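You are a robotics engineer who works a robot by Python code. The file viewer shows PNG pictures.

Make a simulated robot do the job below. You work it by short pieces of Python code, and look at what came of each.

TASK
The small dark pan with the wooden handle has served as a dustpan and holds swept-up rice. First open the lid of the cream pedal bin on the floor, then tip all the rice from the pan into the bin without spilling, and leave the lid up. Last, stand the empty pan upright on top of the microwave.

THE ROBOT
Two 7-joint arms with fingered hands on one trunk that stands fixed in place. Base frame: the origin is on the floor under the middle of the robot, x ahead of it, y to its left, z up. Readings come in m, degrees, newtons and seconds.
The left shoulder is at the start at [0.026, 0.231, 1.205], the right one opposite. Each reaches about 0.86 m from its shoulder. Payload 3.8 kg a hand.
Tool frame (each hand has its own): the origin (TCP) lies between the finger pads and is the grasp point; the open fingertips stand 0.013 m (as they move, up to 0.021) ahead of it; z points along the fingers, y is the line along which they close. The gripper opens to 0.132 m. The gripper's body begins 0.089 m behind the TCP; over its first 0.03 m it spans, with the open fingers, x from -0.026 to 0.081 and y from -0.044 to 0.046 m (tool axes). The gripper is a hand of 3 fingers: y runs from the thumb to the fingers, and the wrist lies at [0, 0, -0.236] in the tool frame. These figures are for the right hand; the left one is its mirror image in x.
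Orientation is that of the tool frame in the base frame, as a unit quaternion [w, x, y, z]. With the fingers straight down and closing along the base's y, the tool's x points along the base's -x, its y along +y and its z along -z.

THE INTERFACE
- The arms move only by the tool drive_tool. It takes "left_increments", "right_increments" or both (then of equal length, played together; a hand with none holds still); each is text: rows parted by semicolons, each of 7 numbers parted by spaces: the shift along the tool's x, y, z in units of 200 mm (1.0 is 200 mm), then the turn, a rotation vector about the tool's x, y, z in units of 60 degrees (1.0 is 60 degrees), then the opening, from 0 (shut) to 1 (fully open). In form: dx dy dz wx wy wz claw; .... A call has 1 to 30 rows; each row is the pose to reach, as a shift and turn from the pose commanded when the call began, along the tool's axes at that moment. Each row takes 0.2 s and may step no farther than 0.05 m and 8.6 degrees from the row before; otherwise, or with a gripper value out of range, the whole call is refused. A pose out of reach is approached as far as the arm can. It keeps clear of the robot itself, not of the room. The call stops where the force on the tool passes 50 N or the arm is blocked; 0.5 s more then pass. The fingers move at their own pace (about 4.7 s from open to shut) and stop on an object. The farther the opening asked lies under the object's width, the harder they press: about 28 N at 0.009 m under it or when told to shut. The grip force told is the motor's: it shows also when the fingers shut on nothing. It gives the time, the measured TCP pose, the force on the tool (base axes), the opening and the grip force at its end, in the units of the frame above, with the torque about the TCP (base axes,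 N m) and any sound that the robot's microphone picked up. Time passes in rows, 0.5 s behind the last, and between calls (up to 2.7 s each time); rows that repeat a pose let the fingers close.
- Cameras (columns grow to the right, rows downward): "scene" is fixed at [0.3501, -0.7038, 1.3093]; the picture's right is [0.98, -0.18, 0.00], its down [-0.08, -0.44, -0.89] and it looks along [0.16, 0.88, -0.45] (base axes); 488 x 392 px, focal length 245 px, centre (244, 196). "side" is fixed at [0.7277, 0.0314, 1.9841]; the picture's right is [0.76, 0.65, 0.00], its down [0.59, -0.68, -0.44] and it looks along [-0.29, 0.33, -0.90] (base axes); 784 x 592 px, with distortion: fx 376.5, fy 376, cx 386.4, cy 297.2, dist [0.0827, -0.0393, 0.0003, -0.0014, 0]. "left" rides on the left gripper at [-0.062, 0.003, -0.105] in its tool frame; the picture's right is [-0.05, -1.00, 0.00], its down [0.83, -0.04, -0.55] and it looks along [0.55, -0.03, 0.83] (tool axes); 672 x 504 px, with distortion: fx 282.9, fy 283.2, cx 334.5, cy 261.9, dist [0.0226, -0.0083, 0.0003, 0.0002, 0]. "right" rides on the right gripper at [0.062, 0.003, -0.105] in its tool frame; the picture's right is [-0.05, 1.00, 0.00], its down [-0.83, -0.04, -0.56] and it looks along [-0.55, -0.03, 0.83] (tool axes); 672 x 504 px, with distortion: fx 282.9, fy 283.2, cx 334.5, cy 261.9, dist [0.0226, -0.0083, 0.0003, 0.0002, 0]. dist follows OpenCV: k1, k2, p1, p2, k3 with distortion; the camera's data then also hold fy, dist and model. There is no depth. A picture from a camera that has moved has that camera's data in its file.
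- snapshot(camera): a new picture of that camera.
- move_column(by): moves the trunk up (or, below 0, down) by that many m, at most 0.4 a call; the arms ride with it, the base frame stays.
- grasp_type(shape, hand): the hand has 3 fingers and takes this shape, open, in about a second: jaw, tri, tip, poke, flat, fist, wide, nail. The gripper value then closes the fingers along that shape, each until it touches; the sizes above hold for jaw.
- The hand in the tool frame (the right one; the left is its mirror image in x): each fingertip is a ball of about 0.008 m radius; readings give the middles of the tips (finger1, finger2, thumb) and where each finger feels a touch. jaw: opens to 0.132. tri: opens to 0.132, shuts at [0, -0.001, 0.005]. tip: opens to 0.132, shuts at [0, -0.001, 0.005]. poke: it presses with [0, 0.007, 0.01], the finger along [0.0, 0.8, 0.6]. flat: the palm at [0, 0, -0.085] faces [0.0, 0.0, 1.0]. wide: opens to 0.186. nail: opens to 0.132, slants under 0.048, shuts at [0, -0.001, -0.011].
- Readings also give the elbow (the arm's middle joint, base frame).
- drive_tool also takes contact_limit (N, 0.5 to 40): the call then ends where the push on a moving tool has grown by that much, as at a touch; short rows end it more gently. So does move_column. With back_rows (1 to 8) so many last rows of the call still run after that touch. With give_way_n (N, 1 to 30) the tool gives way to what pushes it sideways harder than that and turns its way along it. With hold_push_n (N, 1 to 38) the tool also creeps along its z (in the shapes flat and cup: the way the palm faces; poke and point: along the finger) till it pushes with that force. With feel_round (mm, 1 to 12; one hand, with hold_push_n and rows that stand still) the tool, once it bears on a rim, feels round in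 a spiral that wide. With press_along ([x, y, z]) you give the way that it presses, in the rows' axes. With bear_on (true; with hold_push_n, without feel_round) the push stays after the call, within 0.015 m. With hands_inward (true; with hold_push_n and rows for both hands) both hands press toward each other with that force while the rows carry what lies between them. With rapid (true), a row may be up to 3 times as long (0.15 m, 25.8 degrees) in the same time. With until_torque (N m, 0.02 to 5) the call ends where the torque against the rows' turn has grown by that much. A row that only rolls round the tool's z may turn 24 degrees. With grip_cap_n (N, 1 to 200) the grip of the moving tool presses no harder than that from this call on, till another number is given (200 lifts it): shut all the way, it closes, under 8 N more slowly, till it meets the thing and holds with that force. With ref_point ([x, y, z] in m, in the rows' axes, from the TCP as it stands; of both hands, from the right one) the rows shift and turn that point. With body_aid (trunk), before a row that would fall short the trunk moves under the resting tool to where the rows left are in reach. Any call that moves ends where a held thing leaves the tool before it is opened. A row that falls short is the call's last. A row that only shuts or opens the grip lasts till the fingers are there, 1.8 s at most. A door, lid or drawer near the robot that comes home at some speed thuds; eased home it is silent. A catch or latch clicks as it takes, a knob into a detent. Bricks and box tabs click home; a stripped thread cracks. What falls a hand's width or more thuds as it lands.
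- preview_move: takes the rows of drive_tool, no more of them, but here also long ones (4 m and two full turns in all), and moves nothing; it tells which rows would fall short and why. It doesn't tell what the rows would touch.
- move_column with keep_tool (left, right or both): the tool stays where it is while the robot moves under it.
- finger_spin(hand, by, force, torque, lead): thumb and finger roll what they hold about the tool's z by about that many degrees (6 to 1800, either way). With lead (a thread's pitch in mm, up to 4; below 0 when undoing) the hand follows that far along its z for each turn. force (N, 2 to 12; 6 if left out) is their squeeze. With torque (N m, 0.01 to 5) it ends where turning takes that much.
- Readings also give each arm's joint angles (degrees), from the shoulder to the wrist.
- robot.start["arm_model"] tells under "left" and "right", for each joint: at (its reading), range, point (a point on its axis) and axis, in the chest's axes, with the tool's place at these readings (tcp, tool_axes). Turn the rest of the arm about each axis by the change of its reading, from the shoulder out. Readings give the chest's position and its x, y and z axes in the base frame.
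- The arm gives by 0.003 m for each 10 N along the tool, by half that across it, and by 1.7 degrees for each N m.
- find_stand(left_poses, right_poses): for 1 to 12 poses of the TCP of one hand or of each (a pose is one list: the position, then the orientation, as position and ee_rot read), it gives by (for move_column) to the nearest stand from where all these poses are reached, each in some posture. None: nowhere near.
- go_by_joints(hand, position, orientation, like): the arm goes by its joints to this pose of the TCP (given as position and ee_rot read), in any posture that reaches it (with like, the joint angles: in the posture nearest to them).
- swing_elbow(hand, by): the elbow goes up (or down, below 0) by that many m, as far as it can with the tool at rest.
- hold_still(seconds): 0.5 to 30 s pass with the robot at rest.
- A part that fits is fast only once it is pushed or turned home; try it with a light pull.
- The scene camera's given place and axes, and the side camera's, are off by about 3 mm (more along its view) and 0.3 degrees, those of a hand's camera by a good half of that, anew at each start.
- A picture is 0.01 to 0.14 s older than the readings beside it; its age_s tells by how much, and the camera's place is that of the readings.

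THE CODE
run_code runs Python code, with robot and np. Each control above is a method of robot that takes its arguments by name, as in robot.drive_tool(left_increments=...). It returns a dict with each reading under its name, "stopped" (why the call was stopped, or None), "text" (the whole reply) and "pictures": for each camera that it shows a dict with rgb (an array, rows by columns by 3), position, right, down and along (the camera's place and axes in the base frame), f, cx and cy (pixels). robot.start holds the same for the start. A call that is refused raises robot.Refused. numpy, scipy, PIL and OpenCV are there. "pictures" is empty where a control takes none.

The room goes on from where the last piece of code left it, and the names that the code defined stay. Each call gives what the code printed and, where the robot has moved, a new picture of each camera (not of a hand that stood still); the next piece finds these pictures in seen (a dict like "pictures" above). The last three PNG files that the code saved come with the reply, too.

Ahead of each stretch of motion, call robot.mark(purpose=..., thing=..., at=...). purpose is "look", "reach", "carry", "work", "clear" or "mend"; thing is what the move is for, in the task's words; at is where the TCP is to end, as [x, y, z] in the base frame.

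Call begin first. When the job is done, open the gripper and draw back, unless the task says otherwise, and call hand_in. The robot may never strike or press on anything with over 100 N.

Request:
begin()

```text
The code runs in /workdir/runs/start0.
time_s: 0.0
left_position: [0.3264, 0.2955, 1.3874]
left_ee_rot: [0.0, 0.0, 1.0, 0.0]
left_ft_force: [0.3, -0.3, 0.2]
left_ft_torque: [0.03, 0.02, -0.02]
left_grip_width: 0.132
left_finger_force: 0.0
left_shape: jaw
left_fingertips: [[-0.012, 0.0744, 0.0051], [0.0123, 0.0738, 0.0056], [0.0001, -0.0755, 0.0037]]
left_joint angles: [169.6, 5.9, 114.8, 78.3, 34.9, 115.2, -141.5]
left_elbow: [0.1519, 0.1012, 1.4757]
right_position: [0.3036, -0.0068, 1.3547]
right_ee_rot: [0.001, 0.001, 1.0, 0.0]
right_ft_force: [0.5, 0.7, 0.4]
right_ft_torque: [-0.02, -0.03, 0.0]
right_grip_width: 0.1319
right_finger_force: 0.1
right_shape: jaw
right_fingertips: [[0.0121, 0.074, 0.0045], [-0.0117, 0.0735, 0.0049], [-0.0002, -0.0745, 0.0036]]
right_joint angles: [146.8, 42.1, -70.1, 75.5, 136.0, -115.2, -9.0]
right_elbow: [0.242, -0.2612, 1.4435]
trunk travel left (down, up): [-0.467, 0.015]
chest position: [-0.003, -0.0008, 1.1722]
chest axes: [[0.9814, 0.0, -0.1921], [0.0, 1.0, 0.0], [0.1921, 0.0, 0.9814]]
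at 0 s; pictures: scene, right, left, side
```

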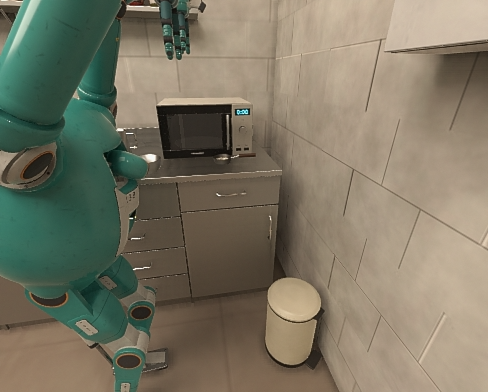

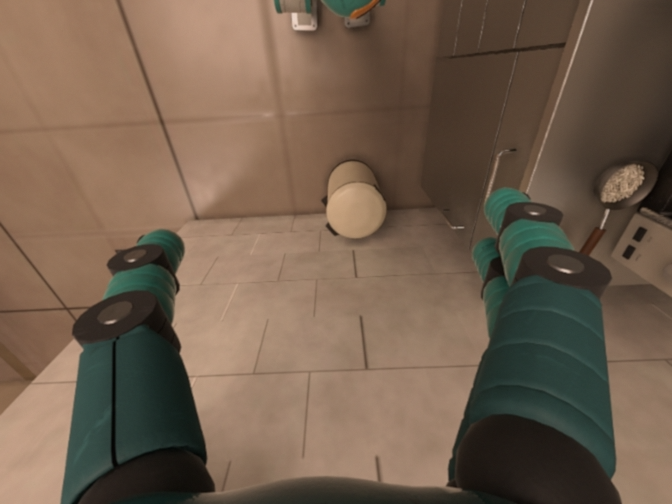

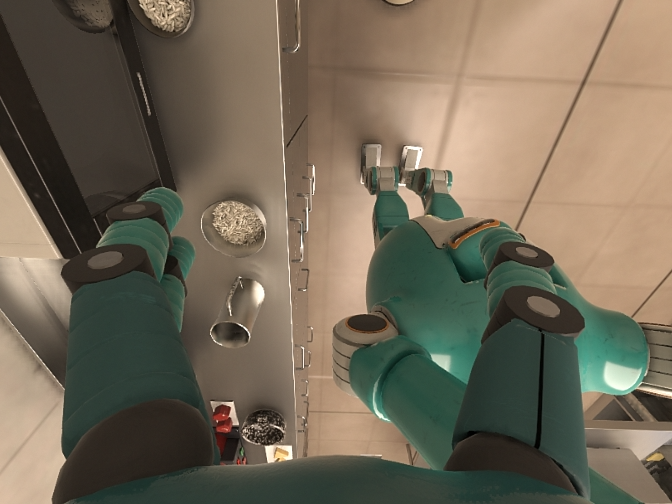

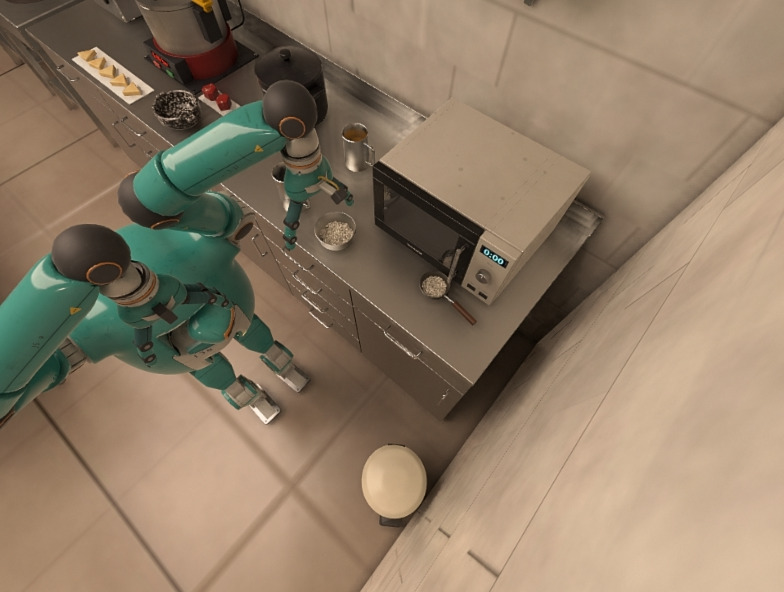

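```python
import cv2, json
from PIL import Image
S=robot.start
print(S.keys())
P=S['pictures']
for k,v in P.items():
    print(k,{a:(b if a!='rgb' else b.shape) for a,b in v.items()})
    Image.fromarray(v['rgb']).save(f'{k}0.png')
print(S['arm_model'])
def crop(pic,box,scale,name):
    im=Image.fromarray(pic['rgb'] if isinstance(pic,dict) else pic).crop(box)
    im=im.resize((im.width*scale,im.height*scale),Image.BICUBIC); im.save(name)
crop(P['side'],(340,420,460,540),8,'a.png')
crop(P['scene'],(240,260,350,380),8,'b.png')
crop(P['right'],(300,145,410,255),8,'c.png')
```

```text
dict_keys(['stopped', 'text', 'time_s', 'left_position', 'left_ee_rot', 'left_ft_force', 'left_ft_torque', 'left_grip_width', 'left_finger_force', 'left_shape', 'left_fingertips', 'left_joint angles', 'left_elbow', 'right_position', 'right_ee_rot', 'right_ft_force', 'right_ft_torque', 'right_grip_width', 'right_finger_force', 'right_shape', 'right_fingertips', 'right_joint angles', 'right_elbow', 'trunk travel left (down, up)', 'chest position', 'chest axes', 'pictures', 'arm_model'])
scene {'position': array([ 0.3501, -0.7038,  1.3093]), 'right': array([ 0.9836, -0.1804,  0.    ]), 'down': array([-0.0807, -0.4398, -0.8945]), 'along': array([ 0.1614,  0.8798, -0.4471]), 'f': 245.4, 'cx': 244.0, 'cy': 196.0, 'age_s': 0.098, 'rgb': (392, 488, 3)}
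right {'position': array([ 0.2428, -0.0039,  1.4618]), 'right': array([0.0533, 0.9985, 0.0016]), 'down': array([ 0.8294, -0.0452,  0.5567]), 'along': array([ 0.5559, -0.0284, -0.8307]), 'f': 282.9, 'cx': 334.5, 'cy': 261.9, 'fy': 283.2, 'dist': array([ 0.0226, -0.0083,  0.0003,  0.0002,  0.    ]), 'model': 'radial', 'age_s': 0.105, 'rgb': (504, 672, 3)}
left {'position': array([0.3885, 0.2986, 1.4921]), 'right': array([ 0.0524, -0.9987, -0.0019]), 'down': array([-0.8301, -0.0447,  0.5557]), 'along': array([-0.555 , -0.0275, -0.8314]), 'f': 282.9, 'cx': 334.5, 'cy': 261.9, 'fy': 283.2, 'dist': array([ 0.0226, -0.0083,  0.0003,  0.0002,  0.    ]), 'model': 'radial', 'age_s': 0.095, 'rgb': (504, 672, 3)}
side {'position': array([0.7277, 0.0314, 1.9841]), 'right': array([0.7566, 0.6538, 0.    ]), 'down': array([ 0.5864, -0.6786, -0.4424]), 'along': array([-0.2892,  0.3347, -0.8968]), 'f': 376.5, 'cx': 386.4, 'cy': 297.2, 'fy': 376.0, 'dist': array([ 0.0827, -0.0393,  0.0003, -0.0014,  0.    ]), 'model': 'radial', 'age_s': 0.103, 'rgb': (592, 784, 3)}
{'left': {'at': [169.57, 5.86, 114.77, 78.29, 34.94, 115.16, -141.48], 'range': [[-66.0, 170.0], [-23.0, 147.0], [-147.0, 147.0], [2.0, 144.0], [-164.0, 164.0], [-115.0, 115.0], [-172.0, 172.0]], 'point': [[0.02, 0.1739, 0.0], [0.0237, 0.2309, 0.0387], [0.0409, 0.1852, 0.1221], [0.0941, 0.1029, 0.3275], [0.1414, 0.1517, 0.4005], [0.2368, 0.2949, 0.5069], [0.2474, 0.295, 0.4529]], 'axis': [[0.0, -0.9553, -0.2955], [-0.9835, -0.0535, 0.173], [-0.1776, 0.4727, -0.8632], [-0.878, 0.32, 0.3559], [-0.4712, -0.708, -0.526], [-0.7677, 0.6229, -0.1506], [-0.1927, -0.0002, 0.9813]], 'slides': [False, False, False, False, False, False, False], 'tcp': [0.2823, 0.295, 0.275], 'tool_axes': [[-0.9813, 0.0001, -0.1927], [0.0, 1.0, 0.0002], [0.1927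, 0.0002, -0.9813]]}, 'right': {'at': [146.77, 42.06, -70.1, 75.53, 136.02, -115.17, -9.03], 'range': [[-66.0, 170.0], [-23.0, 147.0], [-147.0, 147.0], [2.0, 144.0], [-164.0, 164.0], [-115.0, 115.0], [-172.0, 172.0]], 'point': [[0.02, -0.1739, 0.0], [0.0312, -0.2318, 0.0358], [0.0793, -0.249, 0.1179], [0.1895, -0.2604, 0.3168], [0.2097, -0.1876, 0.3818], [0.2215, -0.007, 0.4722], [0.2322, -0.0069, 0.4182]], 'axis': [[0.0, -0.9553, 0.2955], [0.8365, -0.1619, -0.5235], [0.4972, -0.1775, 0.8493], [-0.865, -0.1781, 0.4691], [0.0583, 0.8929, 0.4465], [0.9685, -0.159, 0.1915], [0.1942, 0.0017, -0.981]], 'slides': [False, False, False, False, False, False, False], 'tcp': [0.2674, -0.0066, 0.2403], 'tool_axes': [[-0.981, 0.0021, -0.1942], [0.0017, 1.0, 0.002], [0.1942, 0.0017, -0.981]]}}
at 0 s; pictures: a.png, b.png, c.png
```

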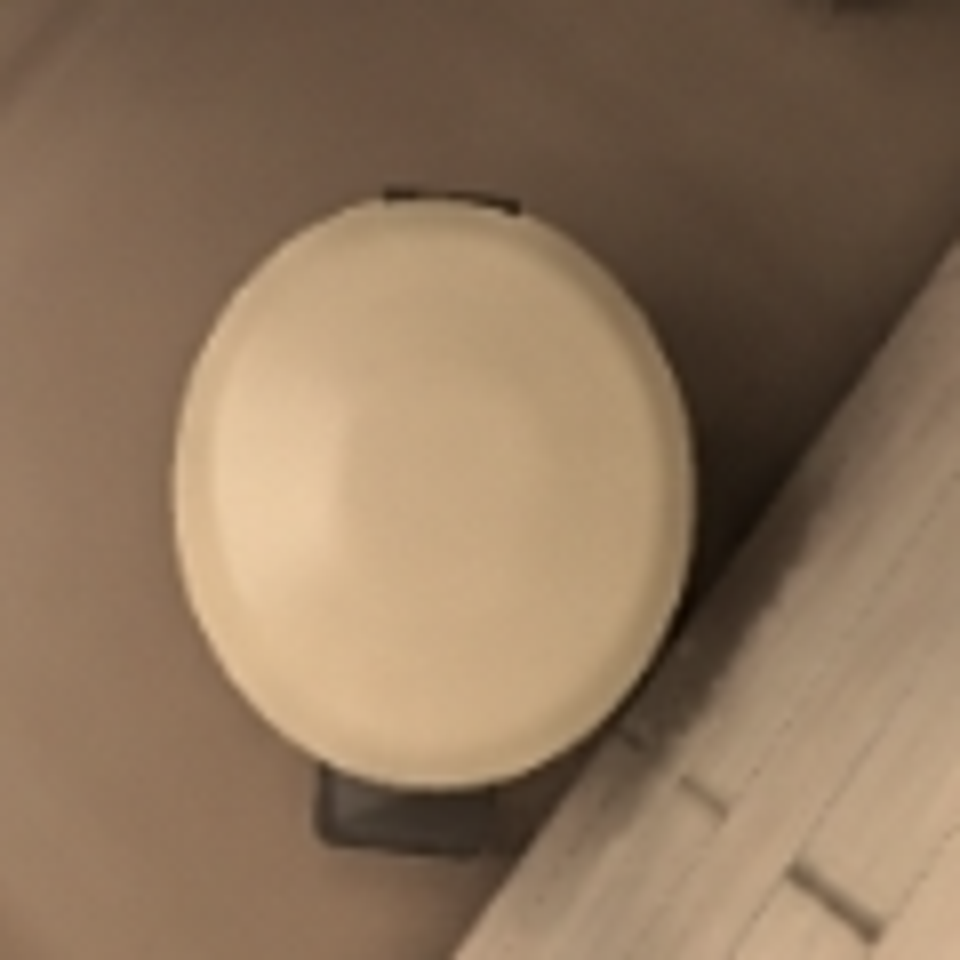

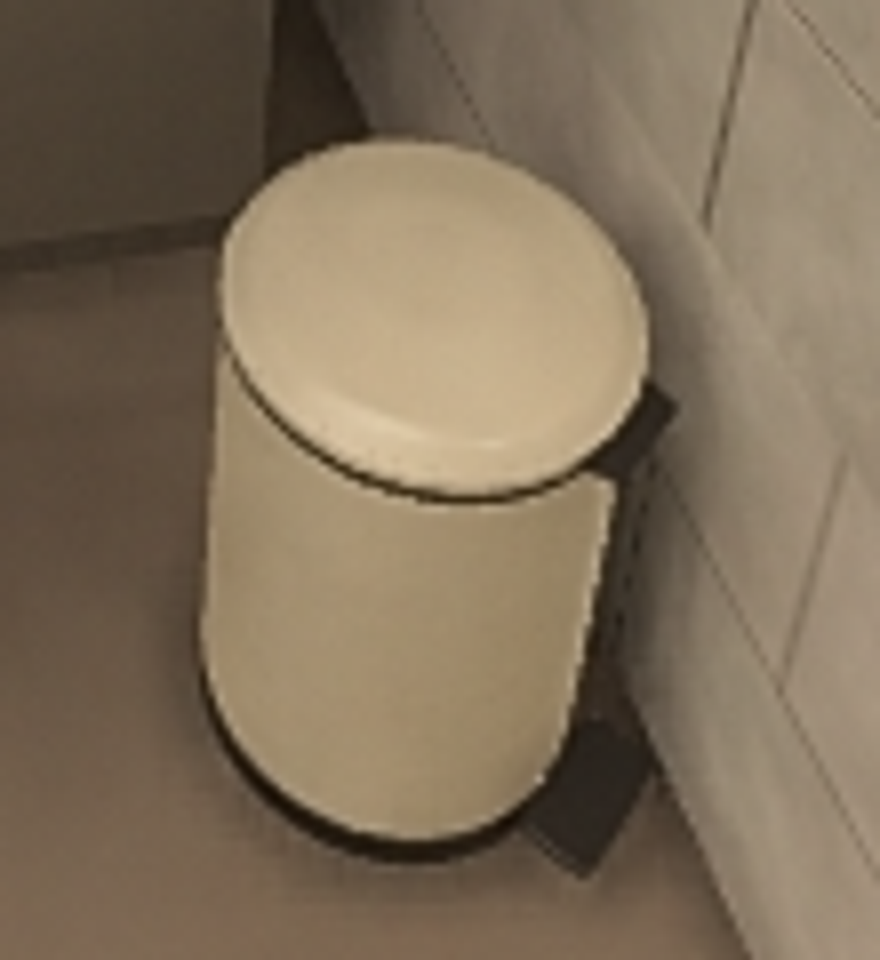

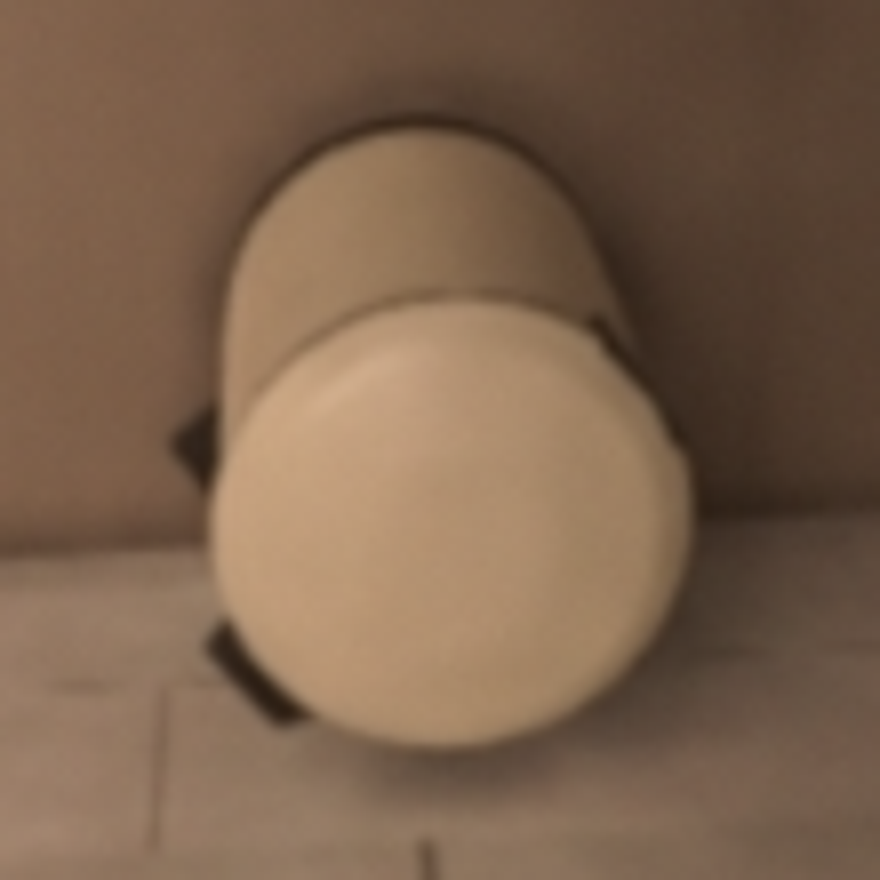

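```python
from scipy.spatial.transform import Rotation as Rot
from scipy.optimize import least_squares
def KD(c):
    K=np.array([[c['f'],0,c['cx']],[0,c.get('fy',c['f']),c['cy']],[0,0,1.]])
    D=np.array(c.get('dist',np.zeros(5)),float); return K,D
def Rc(c): return np.array([c['right'],c['down'],c['along']],float)
def ray(c,uv):
    K,D=KD(c); p=cv2.undistortPoints(np.array([[uv]],float),K,D)[0,0]
    d=Rc(c).T@np.array([p[0],p[1],1]); return np.array(c['position']),d/np.linalg.norm(d)
def proj(c,X):
    X=np.atleast_2d(X); K,D=KD(c); Y=(X-np.array(c['position']))@Rc(c).T
    return cv2.projectPoints(Y,np.zeros(3),np.zeros(3),K,D)[0][:,0]
def onz(c,uv,z):
    o,d=ray(c,uv); return o+d*(z-o[2])/d[2]
def tri(*obs):
    A=np.zeros((3,3));b=np.zeros(3)
    rs=[ray(c,uv) for c,uv in obs]
    for o,d in rs:
        M=np.eye(3)-np.outer(d,d);A+=M;b+=M@o
    X=np.linalg.solve(A,b)
    return X,[round(float(np.linalg.norm(np.cross(X-o,d))),4) for o,d in rs]
np.set_printoptions(precision=4,suppress=True,linewidth=150)
def un(o,s,p): return (o[0]+p[0]/s-0.5,o[1]+p[1]/s-0.5)
sd=lambda p:(P['side'],un((340,420),8,p)); sc=lambda p:(P['scene'],un((240,260),8,p)); rr=lambda p:(P['right'],un((300,145),8,p))
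print('lid c',tri(sd((434,495)),sc((435,312)),rr((452,523))))
print('tab A',tri(sd((322,838)),sc((622,480)),rr((205,650))))
print('tab B',tri(sd((490,850)),sc((678,405)),rr((283,725))))
print('hinge A',tri(sd((385,188)),rr((598,315))))
print('hinge B',tri(sd((520,203)),rr((688,440))))
print('pedal',tri(sc((585,878)),rr((172,443))))
crop(P['side'],(400,240,520,340),8,'a.png')
crop(P['scene'],(190,130,280,190),10,'b.png')
crop(P['right'],(560,140,672,270),7,'c.png')
```

```text
lid c (array([0.7341, 0.0638, 0.3487]), [0.0055, 0.0036, 0.0045])
tab A (array([ 0.7861, -0.0724,  0.37  ]), [0.0036, 0.0026, 0.0011])
tab B (array([ 0.8438, -0.0289,  0.3577]), [0.0062, 0.005, 0.005])
hinge A (array([0.6319, 0.1458, 0.3187]), [0.0056, 0.0056])
hinge B (array([0.6891, 0.1861, 0.3509]), [0.002, 0.002])
pedal (array([ 0.7909, -0.1014,  0.0572]), [0.0002, 0.0002])
at 0 s; pictures: a.png, b.png, c.png
```

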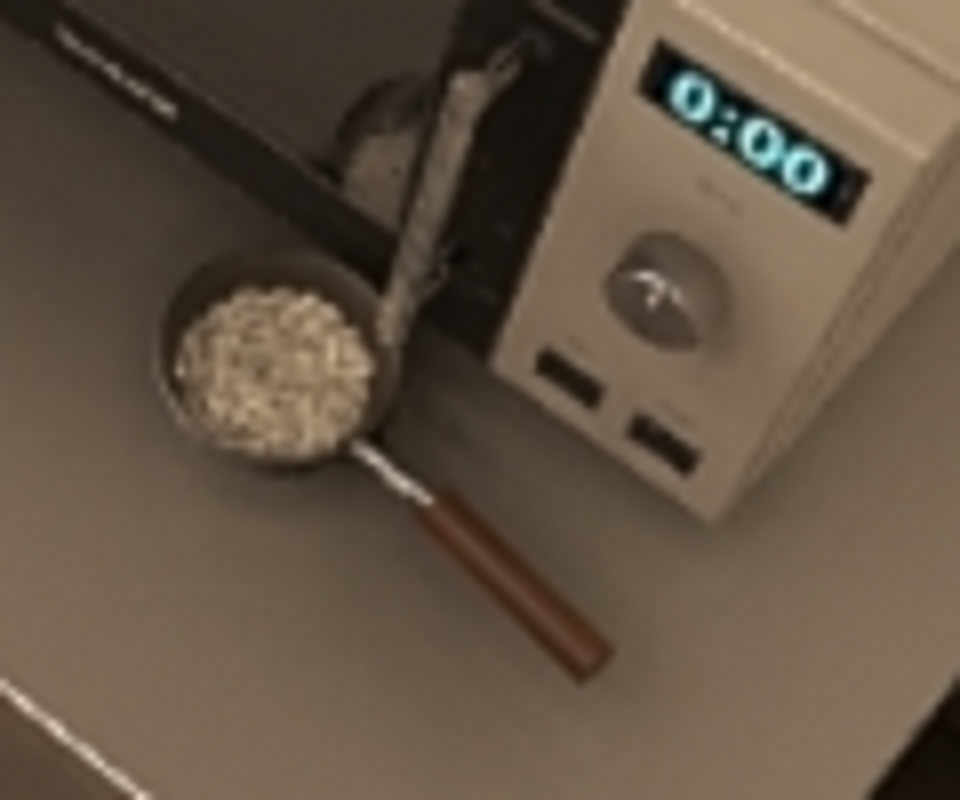

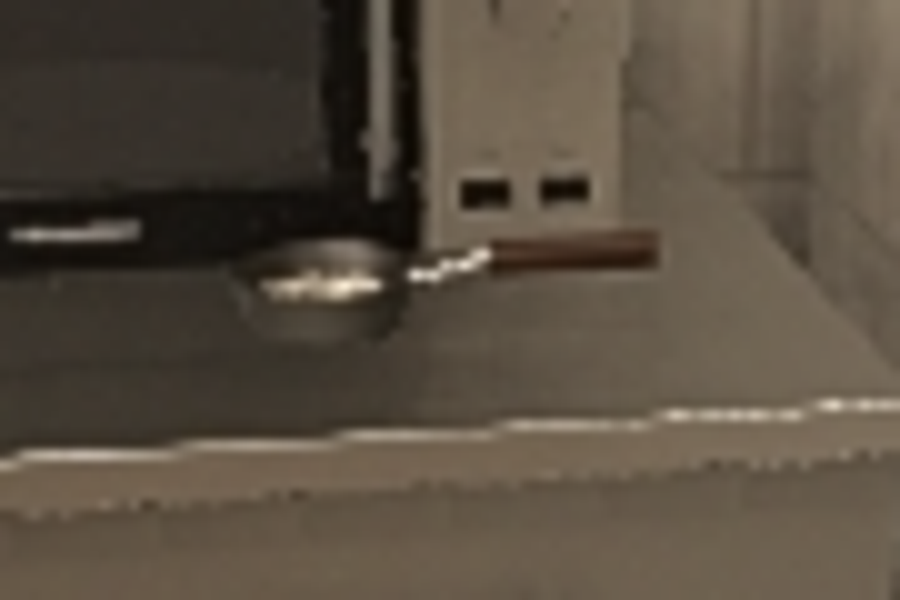

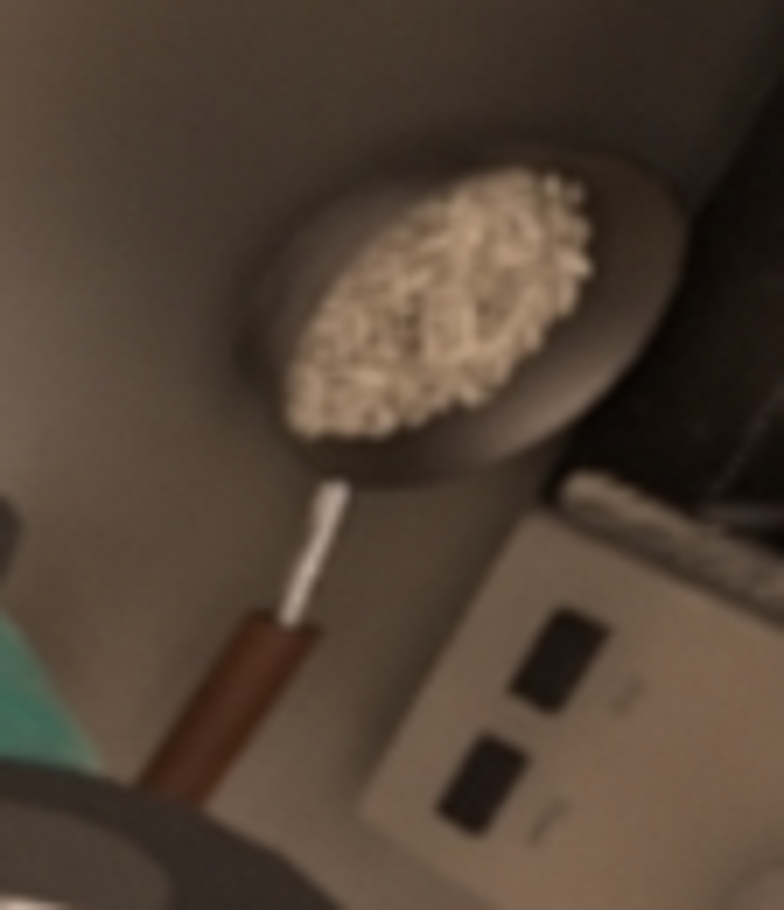

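```python
sd=lambda p:(P['side'],un((400,240),8,p)); sc=lambda p:(P['scene'],un((190,130),10,p)); rr=lambda p:(P['right'],un((560,140),7,p))
print('wood start',tri(sd((432,502)),sc((492,257)),rr((286,622))))
print('wood end',tri(sd((598,667)),sc((657,249))))
print('stem start',tri(sd((355,446)),sc((410,276)),rr((336,484))))
print('rice c',tri(sd((276,372)),sc((320,290)),rr((432,305))))
print('rim c',tri(sd((277,357)),sc((322,268)),rr((487,318))))
print('mw FR bottom',tri(sd((715,522)),rr((360,812))))
print('btn1',tri(sd((570,378)),sc((485,193)),rr((560,660))))
print('btn2',tri(sd((665,444)),sc((565,189)),rr((483,785))))
crop(P['side'],(350,80,620,330),4,'a.png')
crop(P['scene'],(140,80,300,200),6,'b.png')
crop(P['left'],(100,0,260,120),6,'c.png')
```

```text
wood start (array([0.5534, 0.5518, 0.9161]), [0.0024, 0.0023, 0.0037])
wood end (array([0.6412, 0.5377, 0.9209]), [0.0024, 0.0024])
stem start (array([0.5122, 0.5566, 0.9059]), [0.0035, 0.0048, 0.0047])
rice c (array([0.4641, 0.5682, 0.8958]), [0.0042, 0.005, 0.0048])
rim c (array([0.464 , 0.5691, 0.9088]), [0.0029, 0.0031, 0.0026])
mw FR bottom (array([0.6411, 0.6309, 0.8917]), [0.0016, 0.0016])
btn1 (array([0.563 , 0.625 , 0.9299]), [0.0026, 0.0037, 0.0035])
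btn2 (array([0.6079, 0.6252, 0.9298]), [0.0024, 0.0032, 0.0035])
at 0 s; pictures: a.png, b.png, c.png
```

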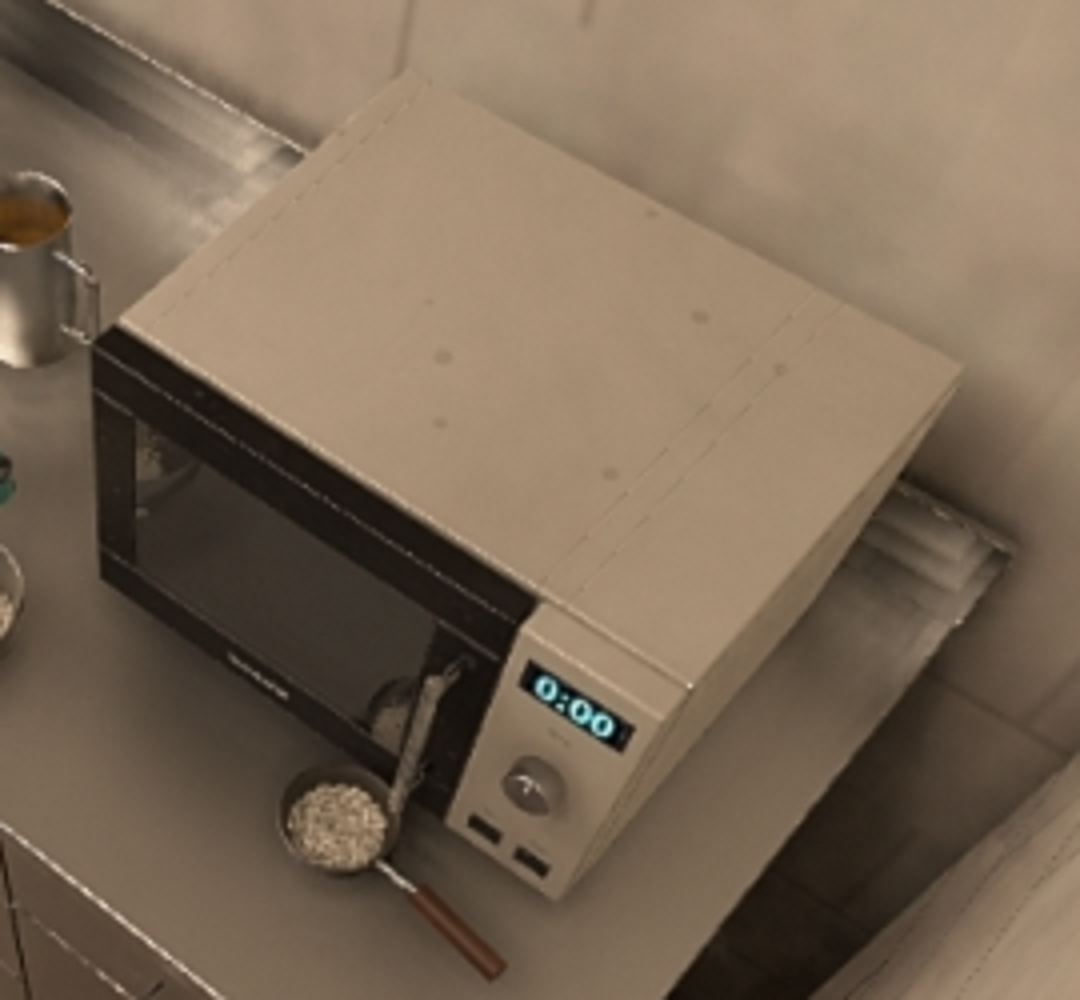

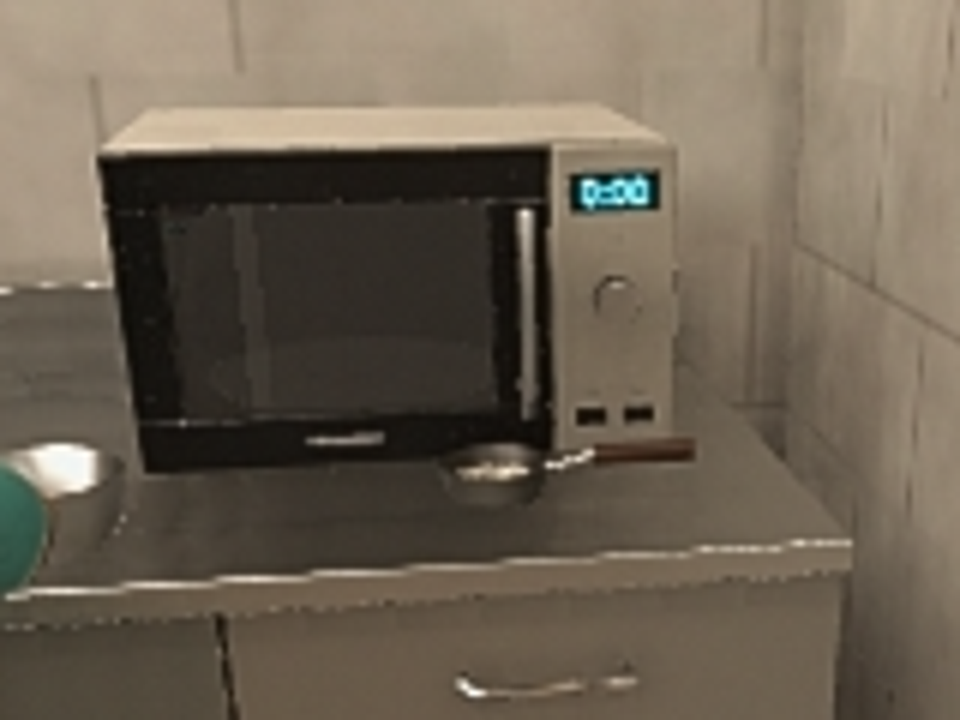

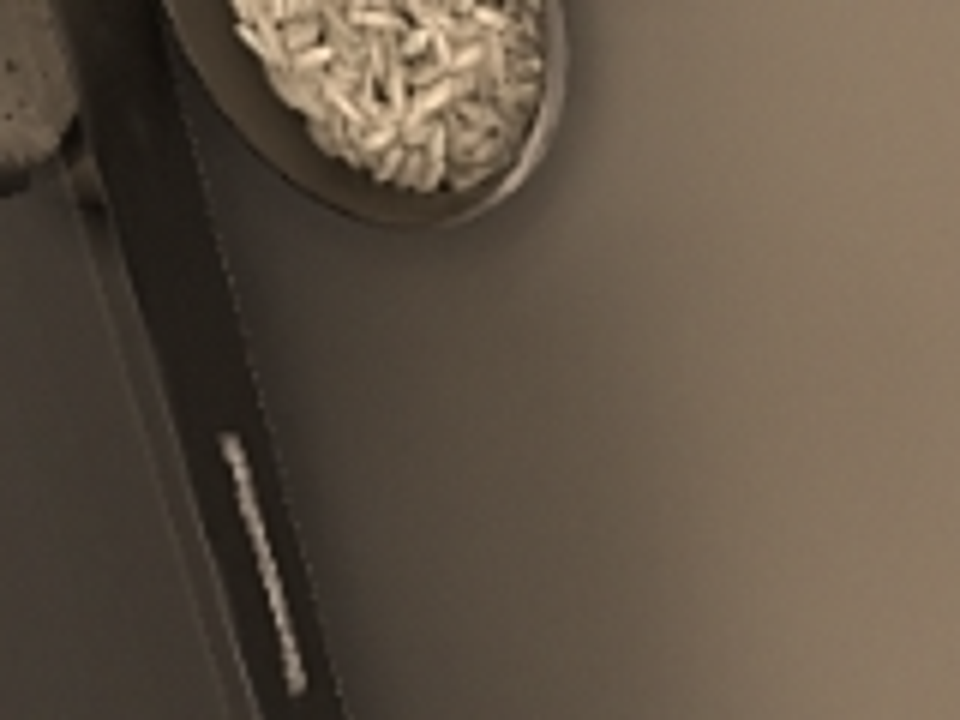

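```python
sd=lambda p:(P['side'],un((350,80),4,p)); sc=lambda p:(P['scene'],un((140,80),6,p))
print('top FL',tri(sd((92,343)),sc((98,156))))
print('top FR',tri(sd((665,722)),sc((678,149))))
print('top BL',tri(sd((408,68)),sc((153,108))))
print('top BR',tri(sd((965,368)),sc((600,104))))
print('knob',tri(sd((528,790)),sc((619,301))))
print('handle top',tri(sd((435,680)),sc((525,210))))
print('handle bot',tri(sd((396,810)),sc((529,418))))
print('counter corner',tri((P['side'],(472.5,383.5)),sc((852,542))))
for uv in [(537,342),(420,503),(361,590)]: print('wall floor',onz(P['side'],uv,0))
for uv in [(198,219),(300,214),(430,207)]: print('wall floor',onz(P['right'],uv,0))
for uv in [(472.5,383.5),(350,286),(240,200)]: print('counter',onz(P['side'],uv,0.875))
Image.fromarray(P['scene']['rgb']).resize((1464,1176),Image.BICUBIC).save('a.png')
Image.fromarray(P['side']['rgb']).resize((1568,1184),Image.BICUBIC).save('b.png')
def Q(R):
    q=Rot.from_matrix(R).as_quat(); return [float(q[3]),float(q[0]),float(q[1]),float(q[2])]
def RQ(q): return Rot.from_quat([q[1],q[2],q[3],q[0]]).as_matrix()
def Rzy(z,y):
    z=np.array(z,float);z/=np.linalg.norm(z);y=np.array(y,float);y=y-z*(y@z);y/=np.linalg.norm(y);return np.c_[np.cross(y,z),y,z]
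def pose(p,R): return [float(a) for a in p]+Q(R)
for p in [(0.81,-0.05,0.37),(0.73,0.06,0.37),(0.65,0,0.35),(0.81,-0.08,0.06),(0.73,0.06,0.45)]:
  for z in [(0,0,-1),(1,0,-1),(1,0,-0.5),(1,0,0)]:
    print(p,z,robot.find_stand(right_poses=[pose(p,Rzy(z,(0,1,0)))])['text'])
```

```text
top FL (array([0.1547, 0.6327, 1.1674]), [0.0006, 0.0006])
top FR (array([0.6413, 0.6318, 1.1637]), [0.0009, 0.0009])
top BL (array([0.1608, 1.0044, 1.175 ]), [0.0012, 0.0012])
top BR (array([0.6382, 1.0109, 1.1697]), [0.0038, 0.0038])
knob (array([0.5854, 0.6117, 1.0387]), [0.0013, 0.0013])
handle top (array([0.5012, 0.5908, 1.1217]), [0.0015, 0.0015])
handle bot (array([0.501 , 0.5897, 0.9417]), [0.0034, 0.0034])
counter corner (array([0.7439, 0.3964, 0.8785]), [0.0018, 0.0018])
wall floor [0.893 1.105 0.   ]
wall floor [0.8879 0.0811 0.    ]
wall floor [ 0.8942 -0.3202  0.    ]
wall floor [ 0.8899 -0.804   0.    ]
wall floor [ 0.8895 -0.229  -0.    ]
wall floor [0.8874 0.4891 0.    ]
counter [0.7457 0.3968 0.875 ]
counter [0.2511 0.3976 0.875 ]
counter [-0.3011  0.3954  0.875 ]
(0.81, -0.05, 0.37) (0, 0, -1) by: None
(0.81, -0.05, 0.37) (1, 0, -1) by: -0.4
(0.81, -0.05, 0.37) (1, 0, -0.5) by: -0.4
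(0.81, -0.05, 0.37) (1, 0, 0) by: None
(0.73, 0.06, 0.37) (0, 0, -1) by: None
(0.73, 0.06, 0.37) (1, 0, -1) by: -0.4
(0.73, 0.06, 0.37) (1, 0, -0.5) by: -0.4
(0.73, 0.06, 0.37) (1, 0, 0) by: -0.4
(0.65, 0, 0.35) (0, 0, -1) by: -0.4
(0.65, 0, 0.35) (1, 0, -1) by: -0.4
(0.65, 0, 0.35) (1, 0, -0.5) by: -0.4
(0.65, 0, 0.35) (1, 0, 0) by: -0.4
(0.81, -0.08, 0.06) (0, 0, -1) by: None
(0.81, -0.08, 0.06) (1, 0, -1) by: None
(0.81, -0.08, 0.06) (1, 0, -0.5) by: None
(0.81, -0.08, 0.06) (1, 0, 0) by: None
(0.73, 0.06, 0.45) (0, 0, -1) by: None
(0.73, 0.06, 0.45) (1, 0, -1) by: -0.4
(0.73, 0.06, 0.45) (1, 0, -0.5) by: -0.4
(0.73, 0.06, 0.45) (1, 0, 0) by: -0.4
at 0 s; pictures: scene, side, a.png, b.png
```

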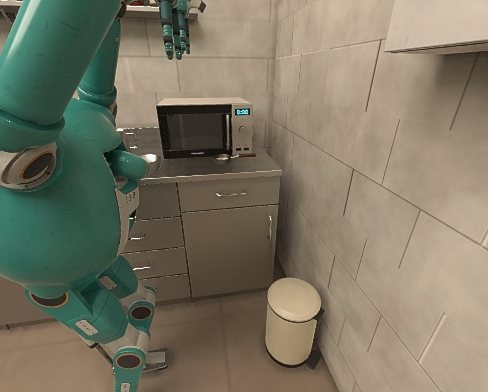

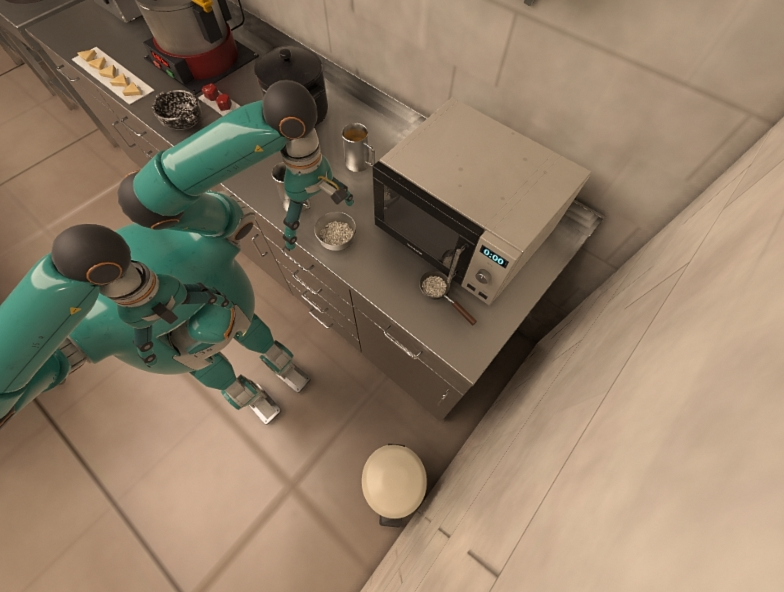

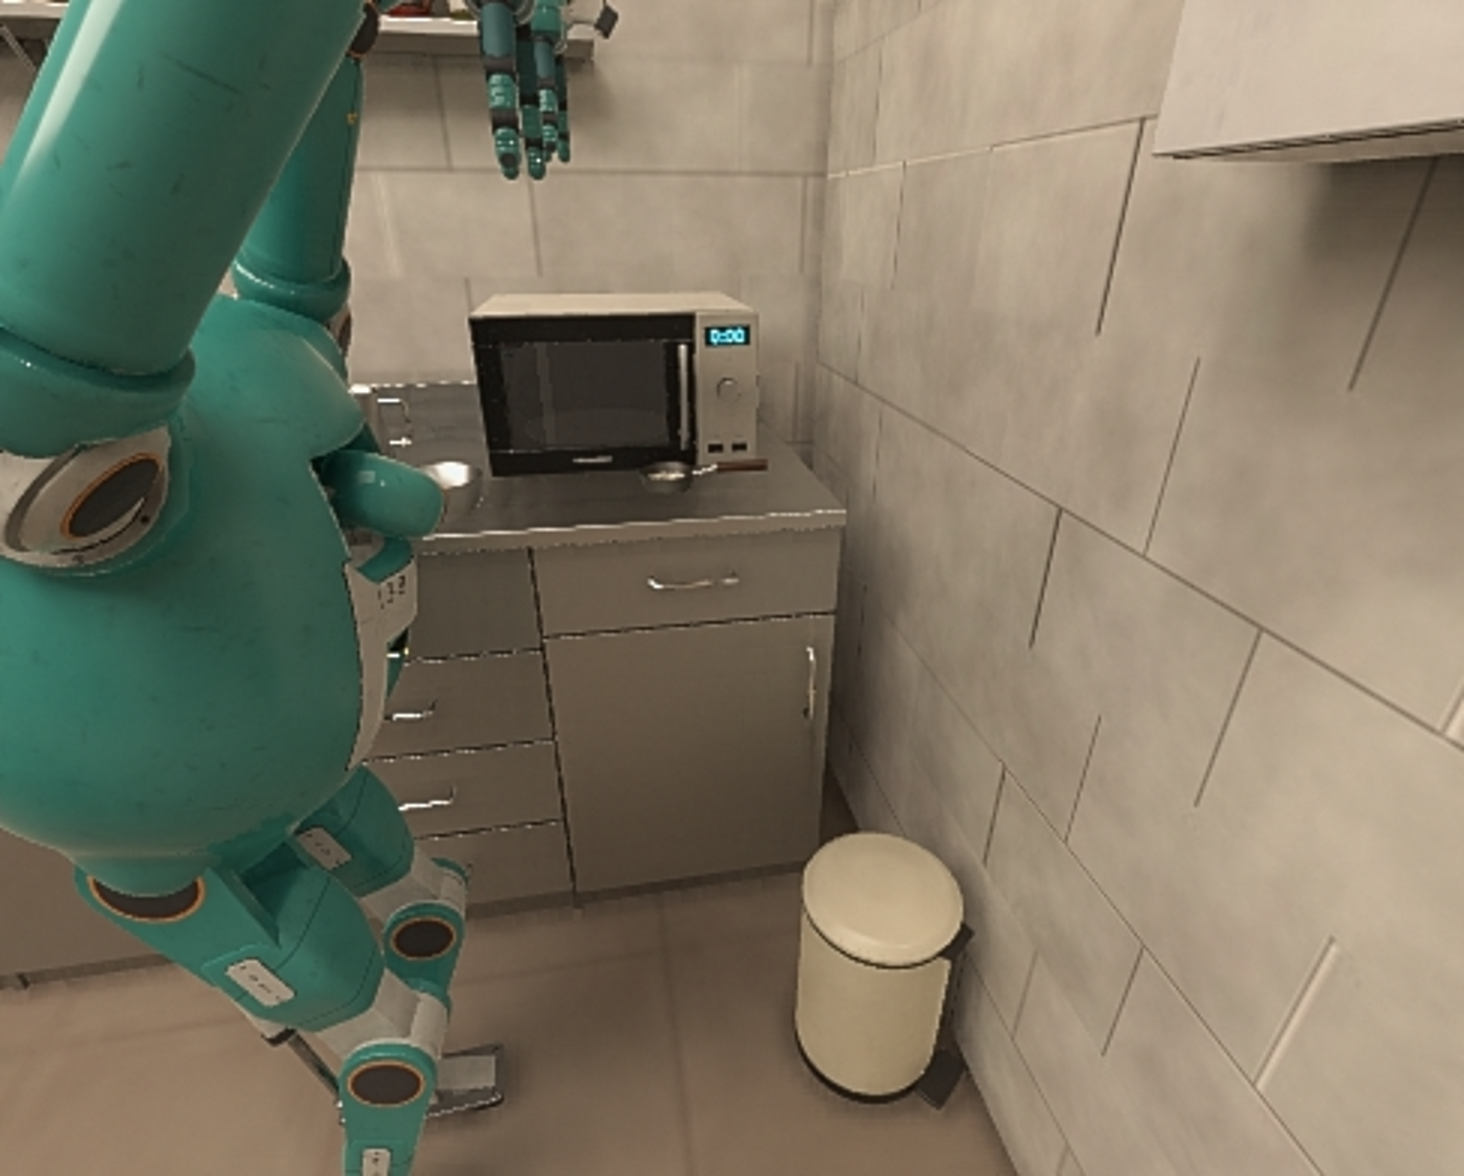

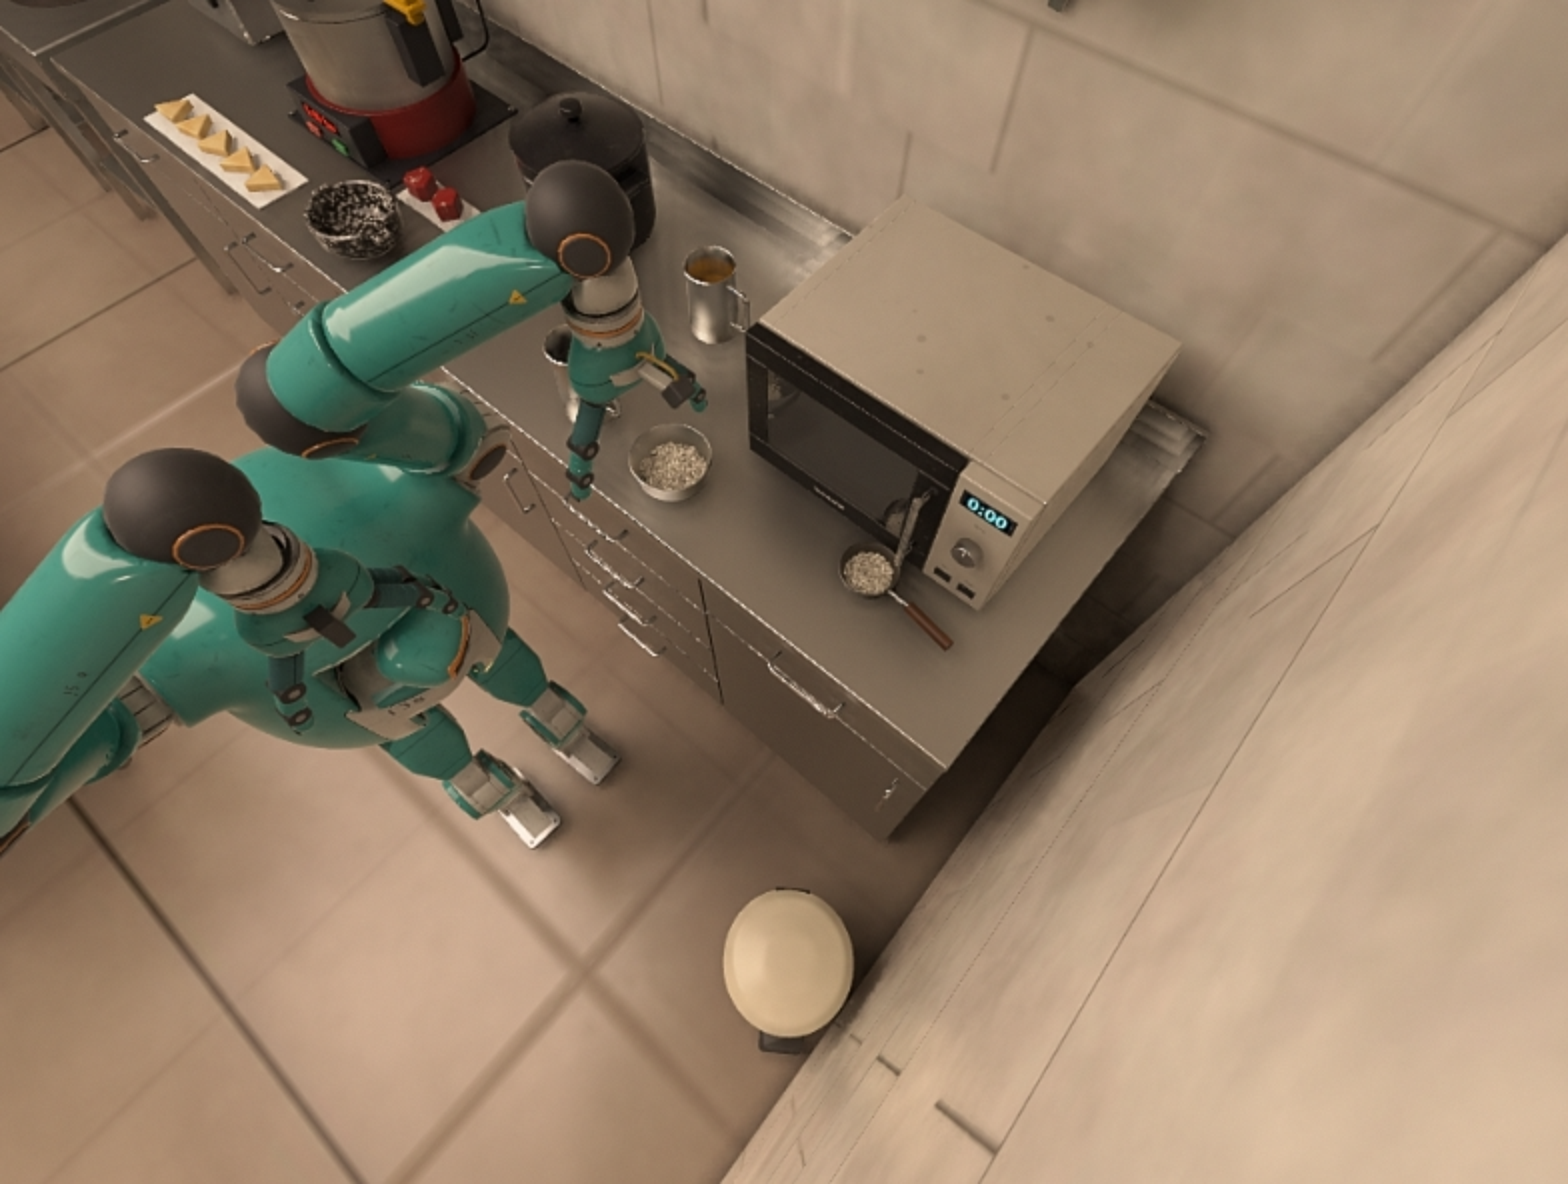

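```python
import time
AM=S['arm_model']
def rodr(a,t):
    K=np.array([[0,-a[2],a[1]],[a[2],0,-a[0]],[-a[1],a[0],0]]);return np.eye(3)+np.sin(t)*K+(1-np.cos(t))*K@K
MOD={h:dict(at=np.array(AM[h]['at']),rg=np.array(AM[h]['range']),pt=np.array(AM[h]['point']),ax=np.array([np.array(a)/np.linalg.norm(a) for a in AM[h]['axis']]),tcp=np.array(AM[h]['tcp']),R=Rot.from_matrix(np.array(AM[h]['tool_axes']).T).as_matrix()) for h in AM}
def chest(r): return np.array(r['chest position']),Rot.from_matrix(np.array(r['chest axes']).T).as_matrix()
def fk(h,q,ch):
    m=MOD[h];R=ch[1].copy();t=ch[0].copy();pts=[];axs=[]
    for i in range(7):
        pts.append(R@m['pt'][i]+t);axs.append(R@m['ax'][i])
        Ri=rodr(m['ax'][i],np.radians(q[i]-m['at'][i]))
        t=t+R@(m['pt'][i]-Ri@m['pt'][i]);R=R@Ri
    return R@m['tcp']+t,R@m['R'],np.array(pts),np.array(axs)
ch0=chest(S)
for h in ['left','right']:
    p,R,pts,axs=fk(h,S[h+'_joint angles'],ch0);print(p,pts)
    p,R,pts,axs=fk(h,[0,0,0,0,0,0,0],(np.zeros(3),np.eye(3)));print('zero',p,R,pts,axs,sep='\n')
t=time.time()
for z in np.arange(0.9,0.1,-0.04):
    r=robot.find_stand(right_poses=[pose((0.6,-0.23,z),Rzy((1,0,-1),(0,1,0)))]);print(round(z,2),r['text'],round(time.time()-t,1))
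print(r.keys())
```

```text
[0.3266 0.2942 1.3878] [[0.0166 0.1731 1.1684]
 [0.0277 0.2301 1.2056]
 [0.0605 0.1845 1.2842]
 [0.1521 0.1023 1.4757]
 [0.2126 0.1511 1.5382]
 [0.3266 0.2944 1.6242]
 [0.3266 0.2944 1.5691]]
zero
[ 0.0198  0.2428 -0.8562]
[[-0.0001  1.     -0.0001]
 [ 1.      0.0001 -0.    ]
 [-0.     -0.0001 -1.    ]]
[[ 0.02    0.1739  0.    ]
 [ 0.02    0.2429 -0.0001]
 [ 0.02    0.2429 -0.0967]
 [ 0.0496  0.2428 -0.3224]
 [ 0.0199  0.2427 -0.4176]
 [ 0.0199  0.2428 -0.6199]
 [ 0.0199  0.2427 -0.6749]]
[[ 0.     -0.9553 -0.2955]
 [ 1.      0.     -0.    ]
 [ 0.0001  0.0001  1.    ]
 [ 0.0001 -1.      0.    ]
 [ 0.0002  0.0001  1.    ]
 [ 0.0001 -1.      0.    ]
 [ 0.0001  0.      1.    ]]
[ 0.3057 -0.0077  1.357 ] [[ 0.0166 -0.1747  1.1684]
 [ 0.0345 -0.2326  1.2013]
 [ 0.0974 -0.2499  1.2727]
 [ 0.2437 -0.2614  1.4468]
 [ 0.276  -0.1887  1.5068]
 [ 0.305  -0.0082  1.5934]
 [ 0.3052 -0.0081  1.5384]]
zero
[ 0.0203 -0.243  -0.8564]
[[-0.      1.      0.0003]
 [ 1.      0.      0.    ]
 [ 0.      0.0003 -1.    ]]
[[ 0.02   -0.1739  0.    ]
 [ 0.02   -0.2429 -0.    ]
 [ 0.02   -0.2429 -0.0967]
 [ 0.0496 -0.2429 -0.3225]
 [ 0.0201 -0.243  -0.4177]
 [ 0.0202 -0.243  -0.62  ]
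 [ 0.0203 -0.243  -0.675 ]]
[[ 0.     -0.9553  0.2955]
 [-1.      0.     -0.0001]
 [ 0.      0.     -1.    ]
 [ 0.0001 -1.      0.    ]
 [ 0.0002 -0.     -1.    ]
 [ 0.     -1.      0.    ]
 [ 0.0004  0.     -1.    ]]
0.9 by: 0.0 0.2
0.86 by: 0.0 0.4
0.82 by: 0.0 0.6
0.78 by: 0.0 0.7
0.74 by: 0.0 0.9
0.7 by: -0.1 1.1
0.66 by: -0.1 1.3
0.62 by: -0.1 1.5
0.58 by: -0.1 1.7
0.54 by: -0.2 1.8
0.5 by: -0.2 2.0
0.46 by: -0.2 2.2
0.42 by: -0.3 2.4
0.38 by: -0.3 2.6
0.34 by: -0.3 2.8
0.3 by: -0.4 3.0
0.26 by: -0.4 3.1
0.22 by: -0.4 3.3
0.18 by: -0.4 3.5
0.14 by: -0.4 3.7
dict_keys(['stopped', 'text', 'by', 'pictures'])
at 0 s; pictures: scene, side
```

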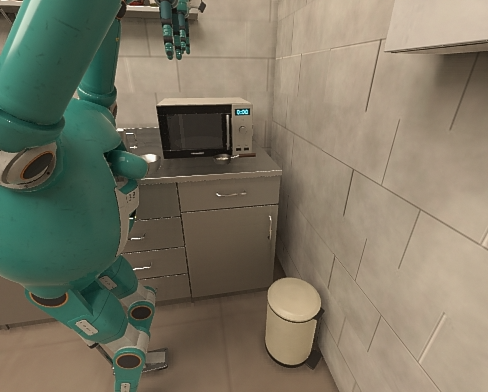

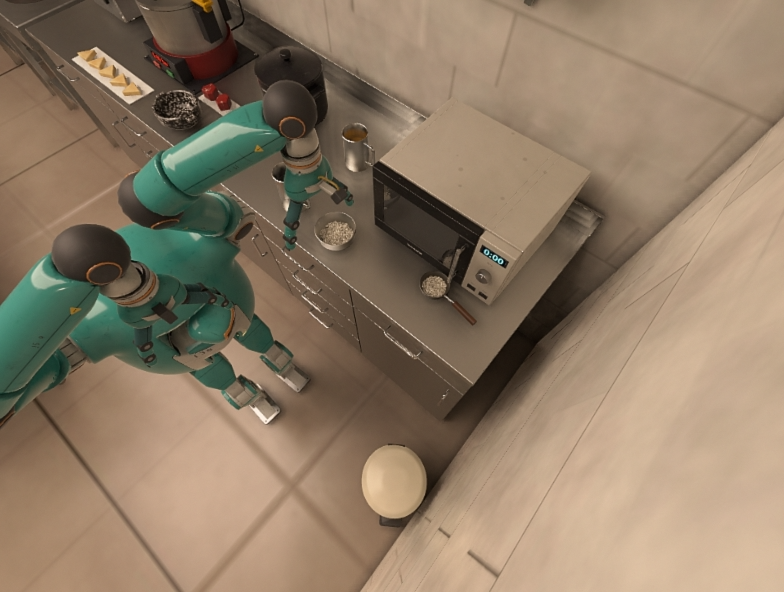

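```python
def stand_w(w,z):
    z=np.array(z,float);z/=np.linalg.norm(z)
    b=robot.find_stand(right_poses=[pose(np.array(w)+0.236*z,Rzy(z,(0,1,0)))])['by']
    return -9 if b is None else b
bd={s:[] for s in [0,-0.1,-0.2,-0.3,-0.4]}
for x in [0.0,0.15,0.3,0.45,0.55,0.6]:
    for s in bd:
        lo,hi=0.0,1.15
        for it in range(9):
            m=(lo+hi)/2
            if stand_w((x,-0.33,m),(x+0.3,0,-0.4))>=s-1e-6: hi=m
            else: lo=m
        bd[s].append((x,hi))
for s,v in bd.items():
    v=np.array(v)
    f=least_squares(lambda a:np.hypot(v[:,0]-a[0],v[:,1]-a[1])-a[2],[0,1.2+s,0.6])
    print(s,f.x,f.fun,v[:,1])
```

```text
0 [-0.0221  1.3243  0.6208] [-0.0058  0.0066  0.0064 -0.0099 -0.0227  0.0253] [0.7098 0.721  0.7861 0.9366 1.15   1.15  ]
-0.1 [0.0745 1.1126 0.5224] [-0.0018  0.0005  0.0032  0.0011 -0.0062  0.0032] [0.5975 0.5952 0.6379 0.7479 0.9119 1.1028]
-0.2 [0.1053 0.9854 0.4956] [ 0.0002 -0.0001 -0.0004  0.0003  0.0003 -0.0002] [0.5009 0.4919 0.5301 0.6289 0.7659 0.9591]
-0.3 [0.1317 0.88   0.4937] [-0.0002  0.0002  0.0003 -0.0004  0.      0.0001] [0.4043 0.3863 0.4155 0.5031 0.6177 0.7232]
-0.4 [0.2572 0.5761 0.3866] [-0.01    0.0219 -0.0058 -0.013  -0.0028  0.0097] [0.301  0.1819 0.1977 0.2561 0.3279 0.3773]
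at 0 s; pictures: scene, side
```

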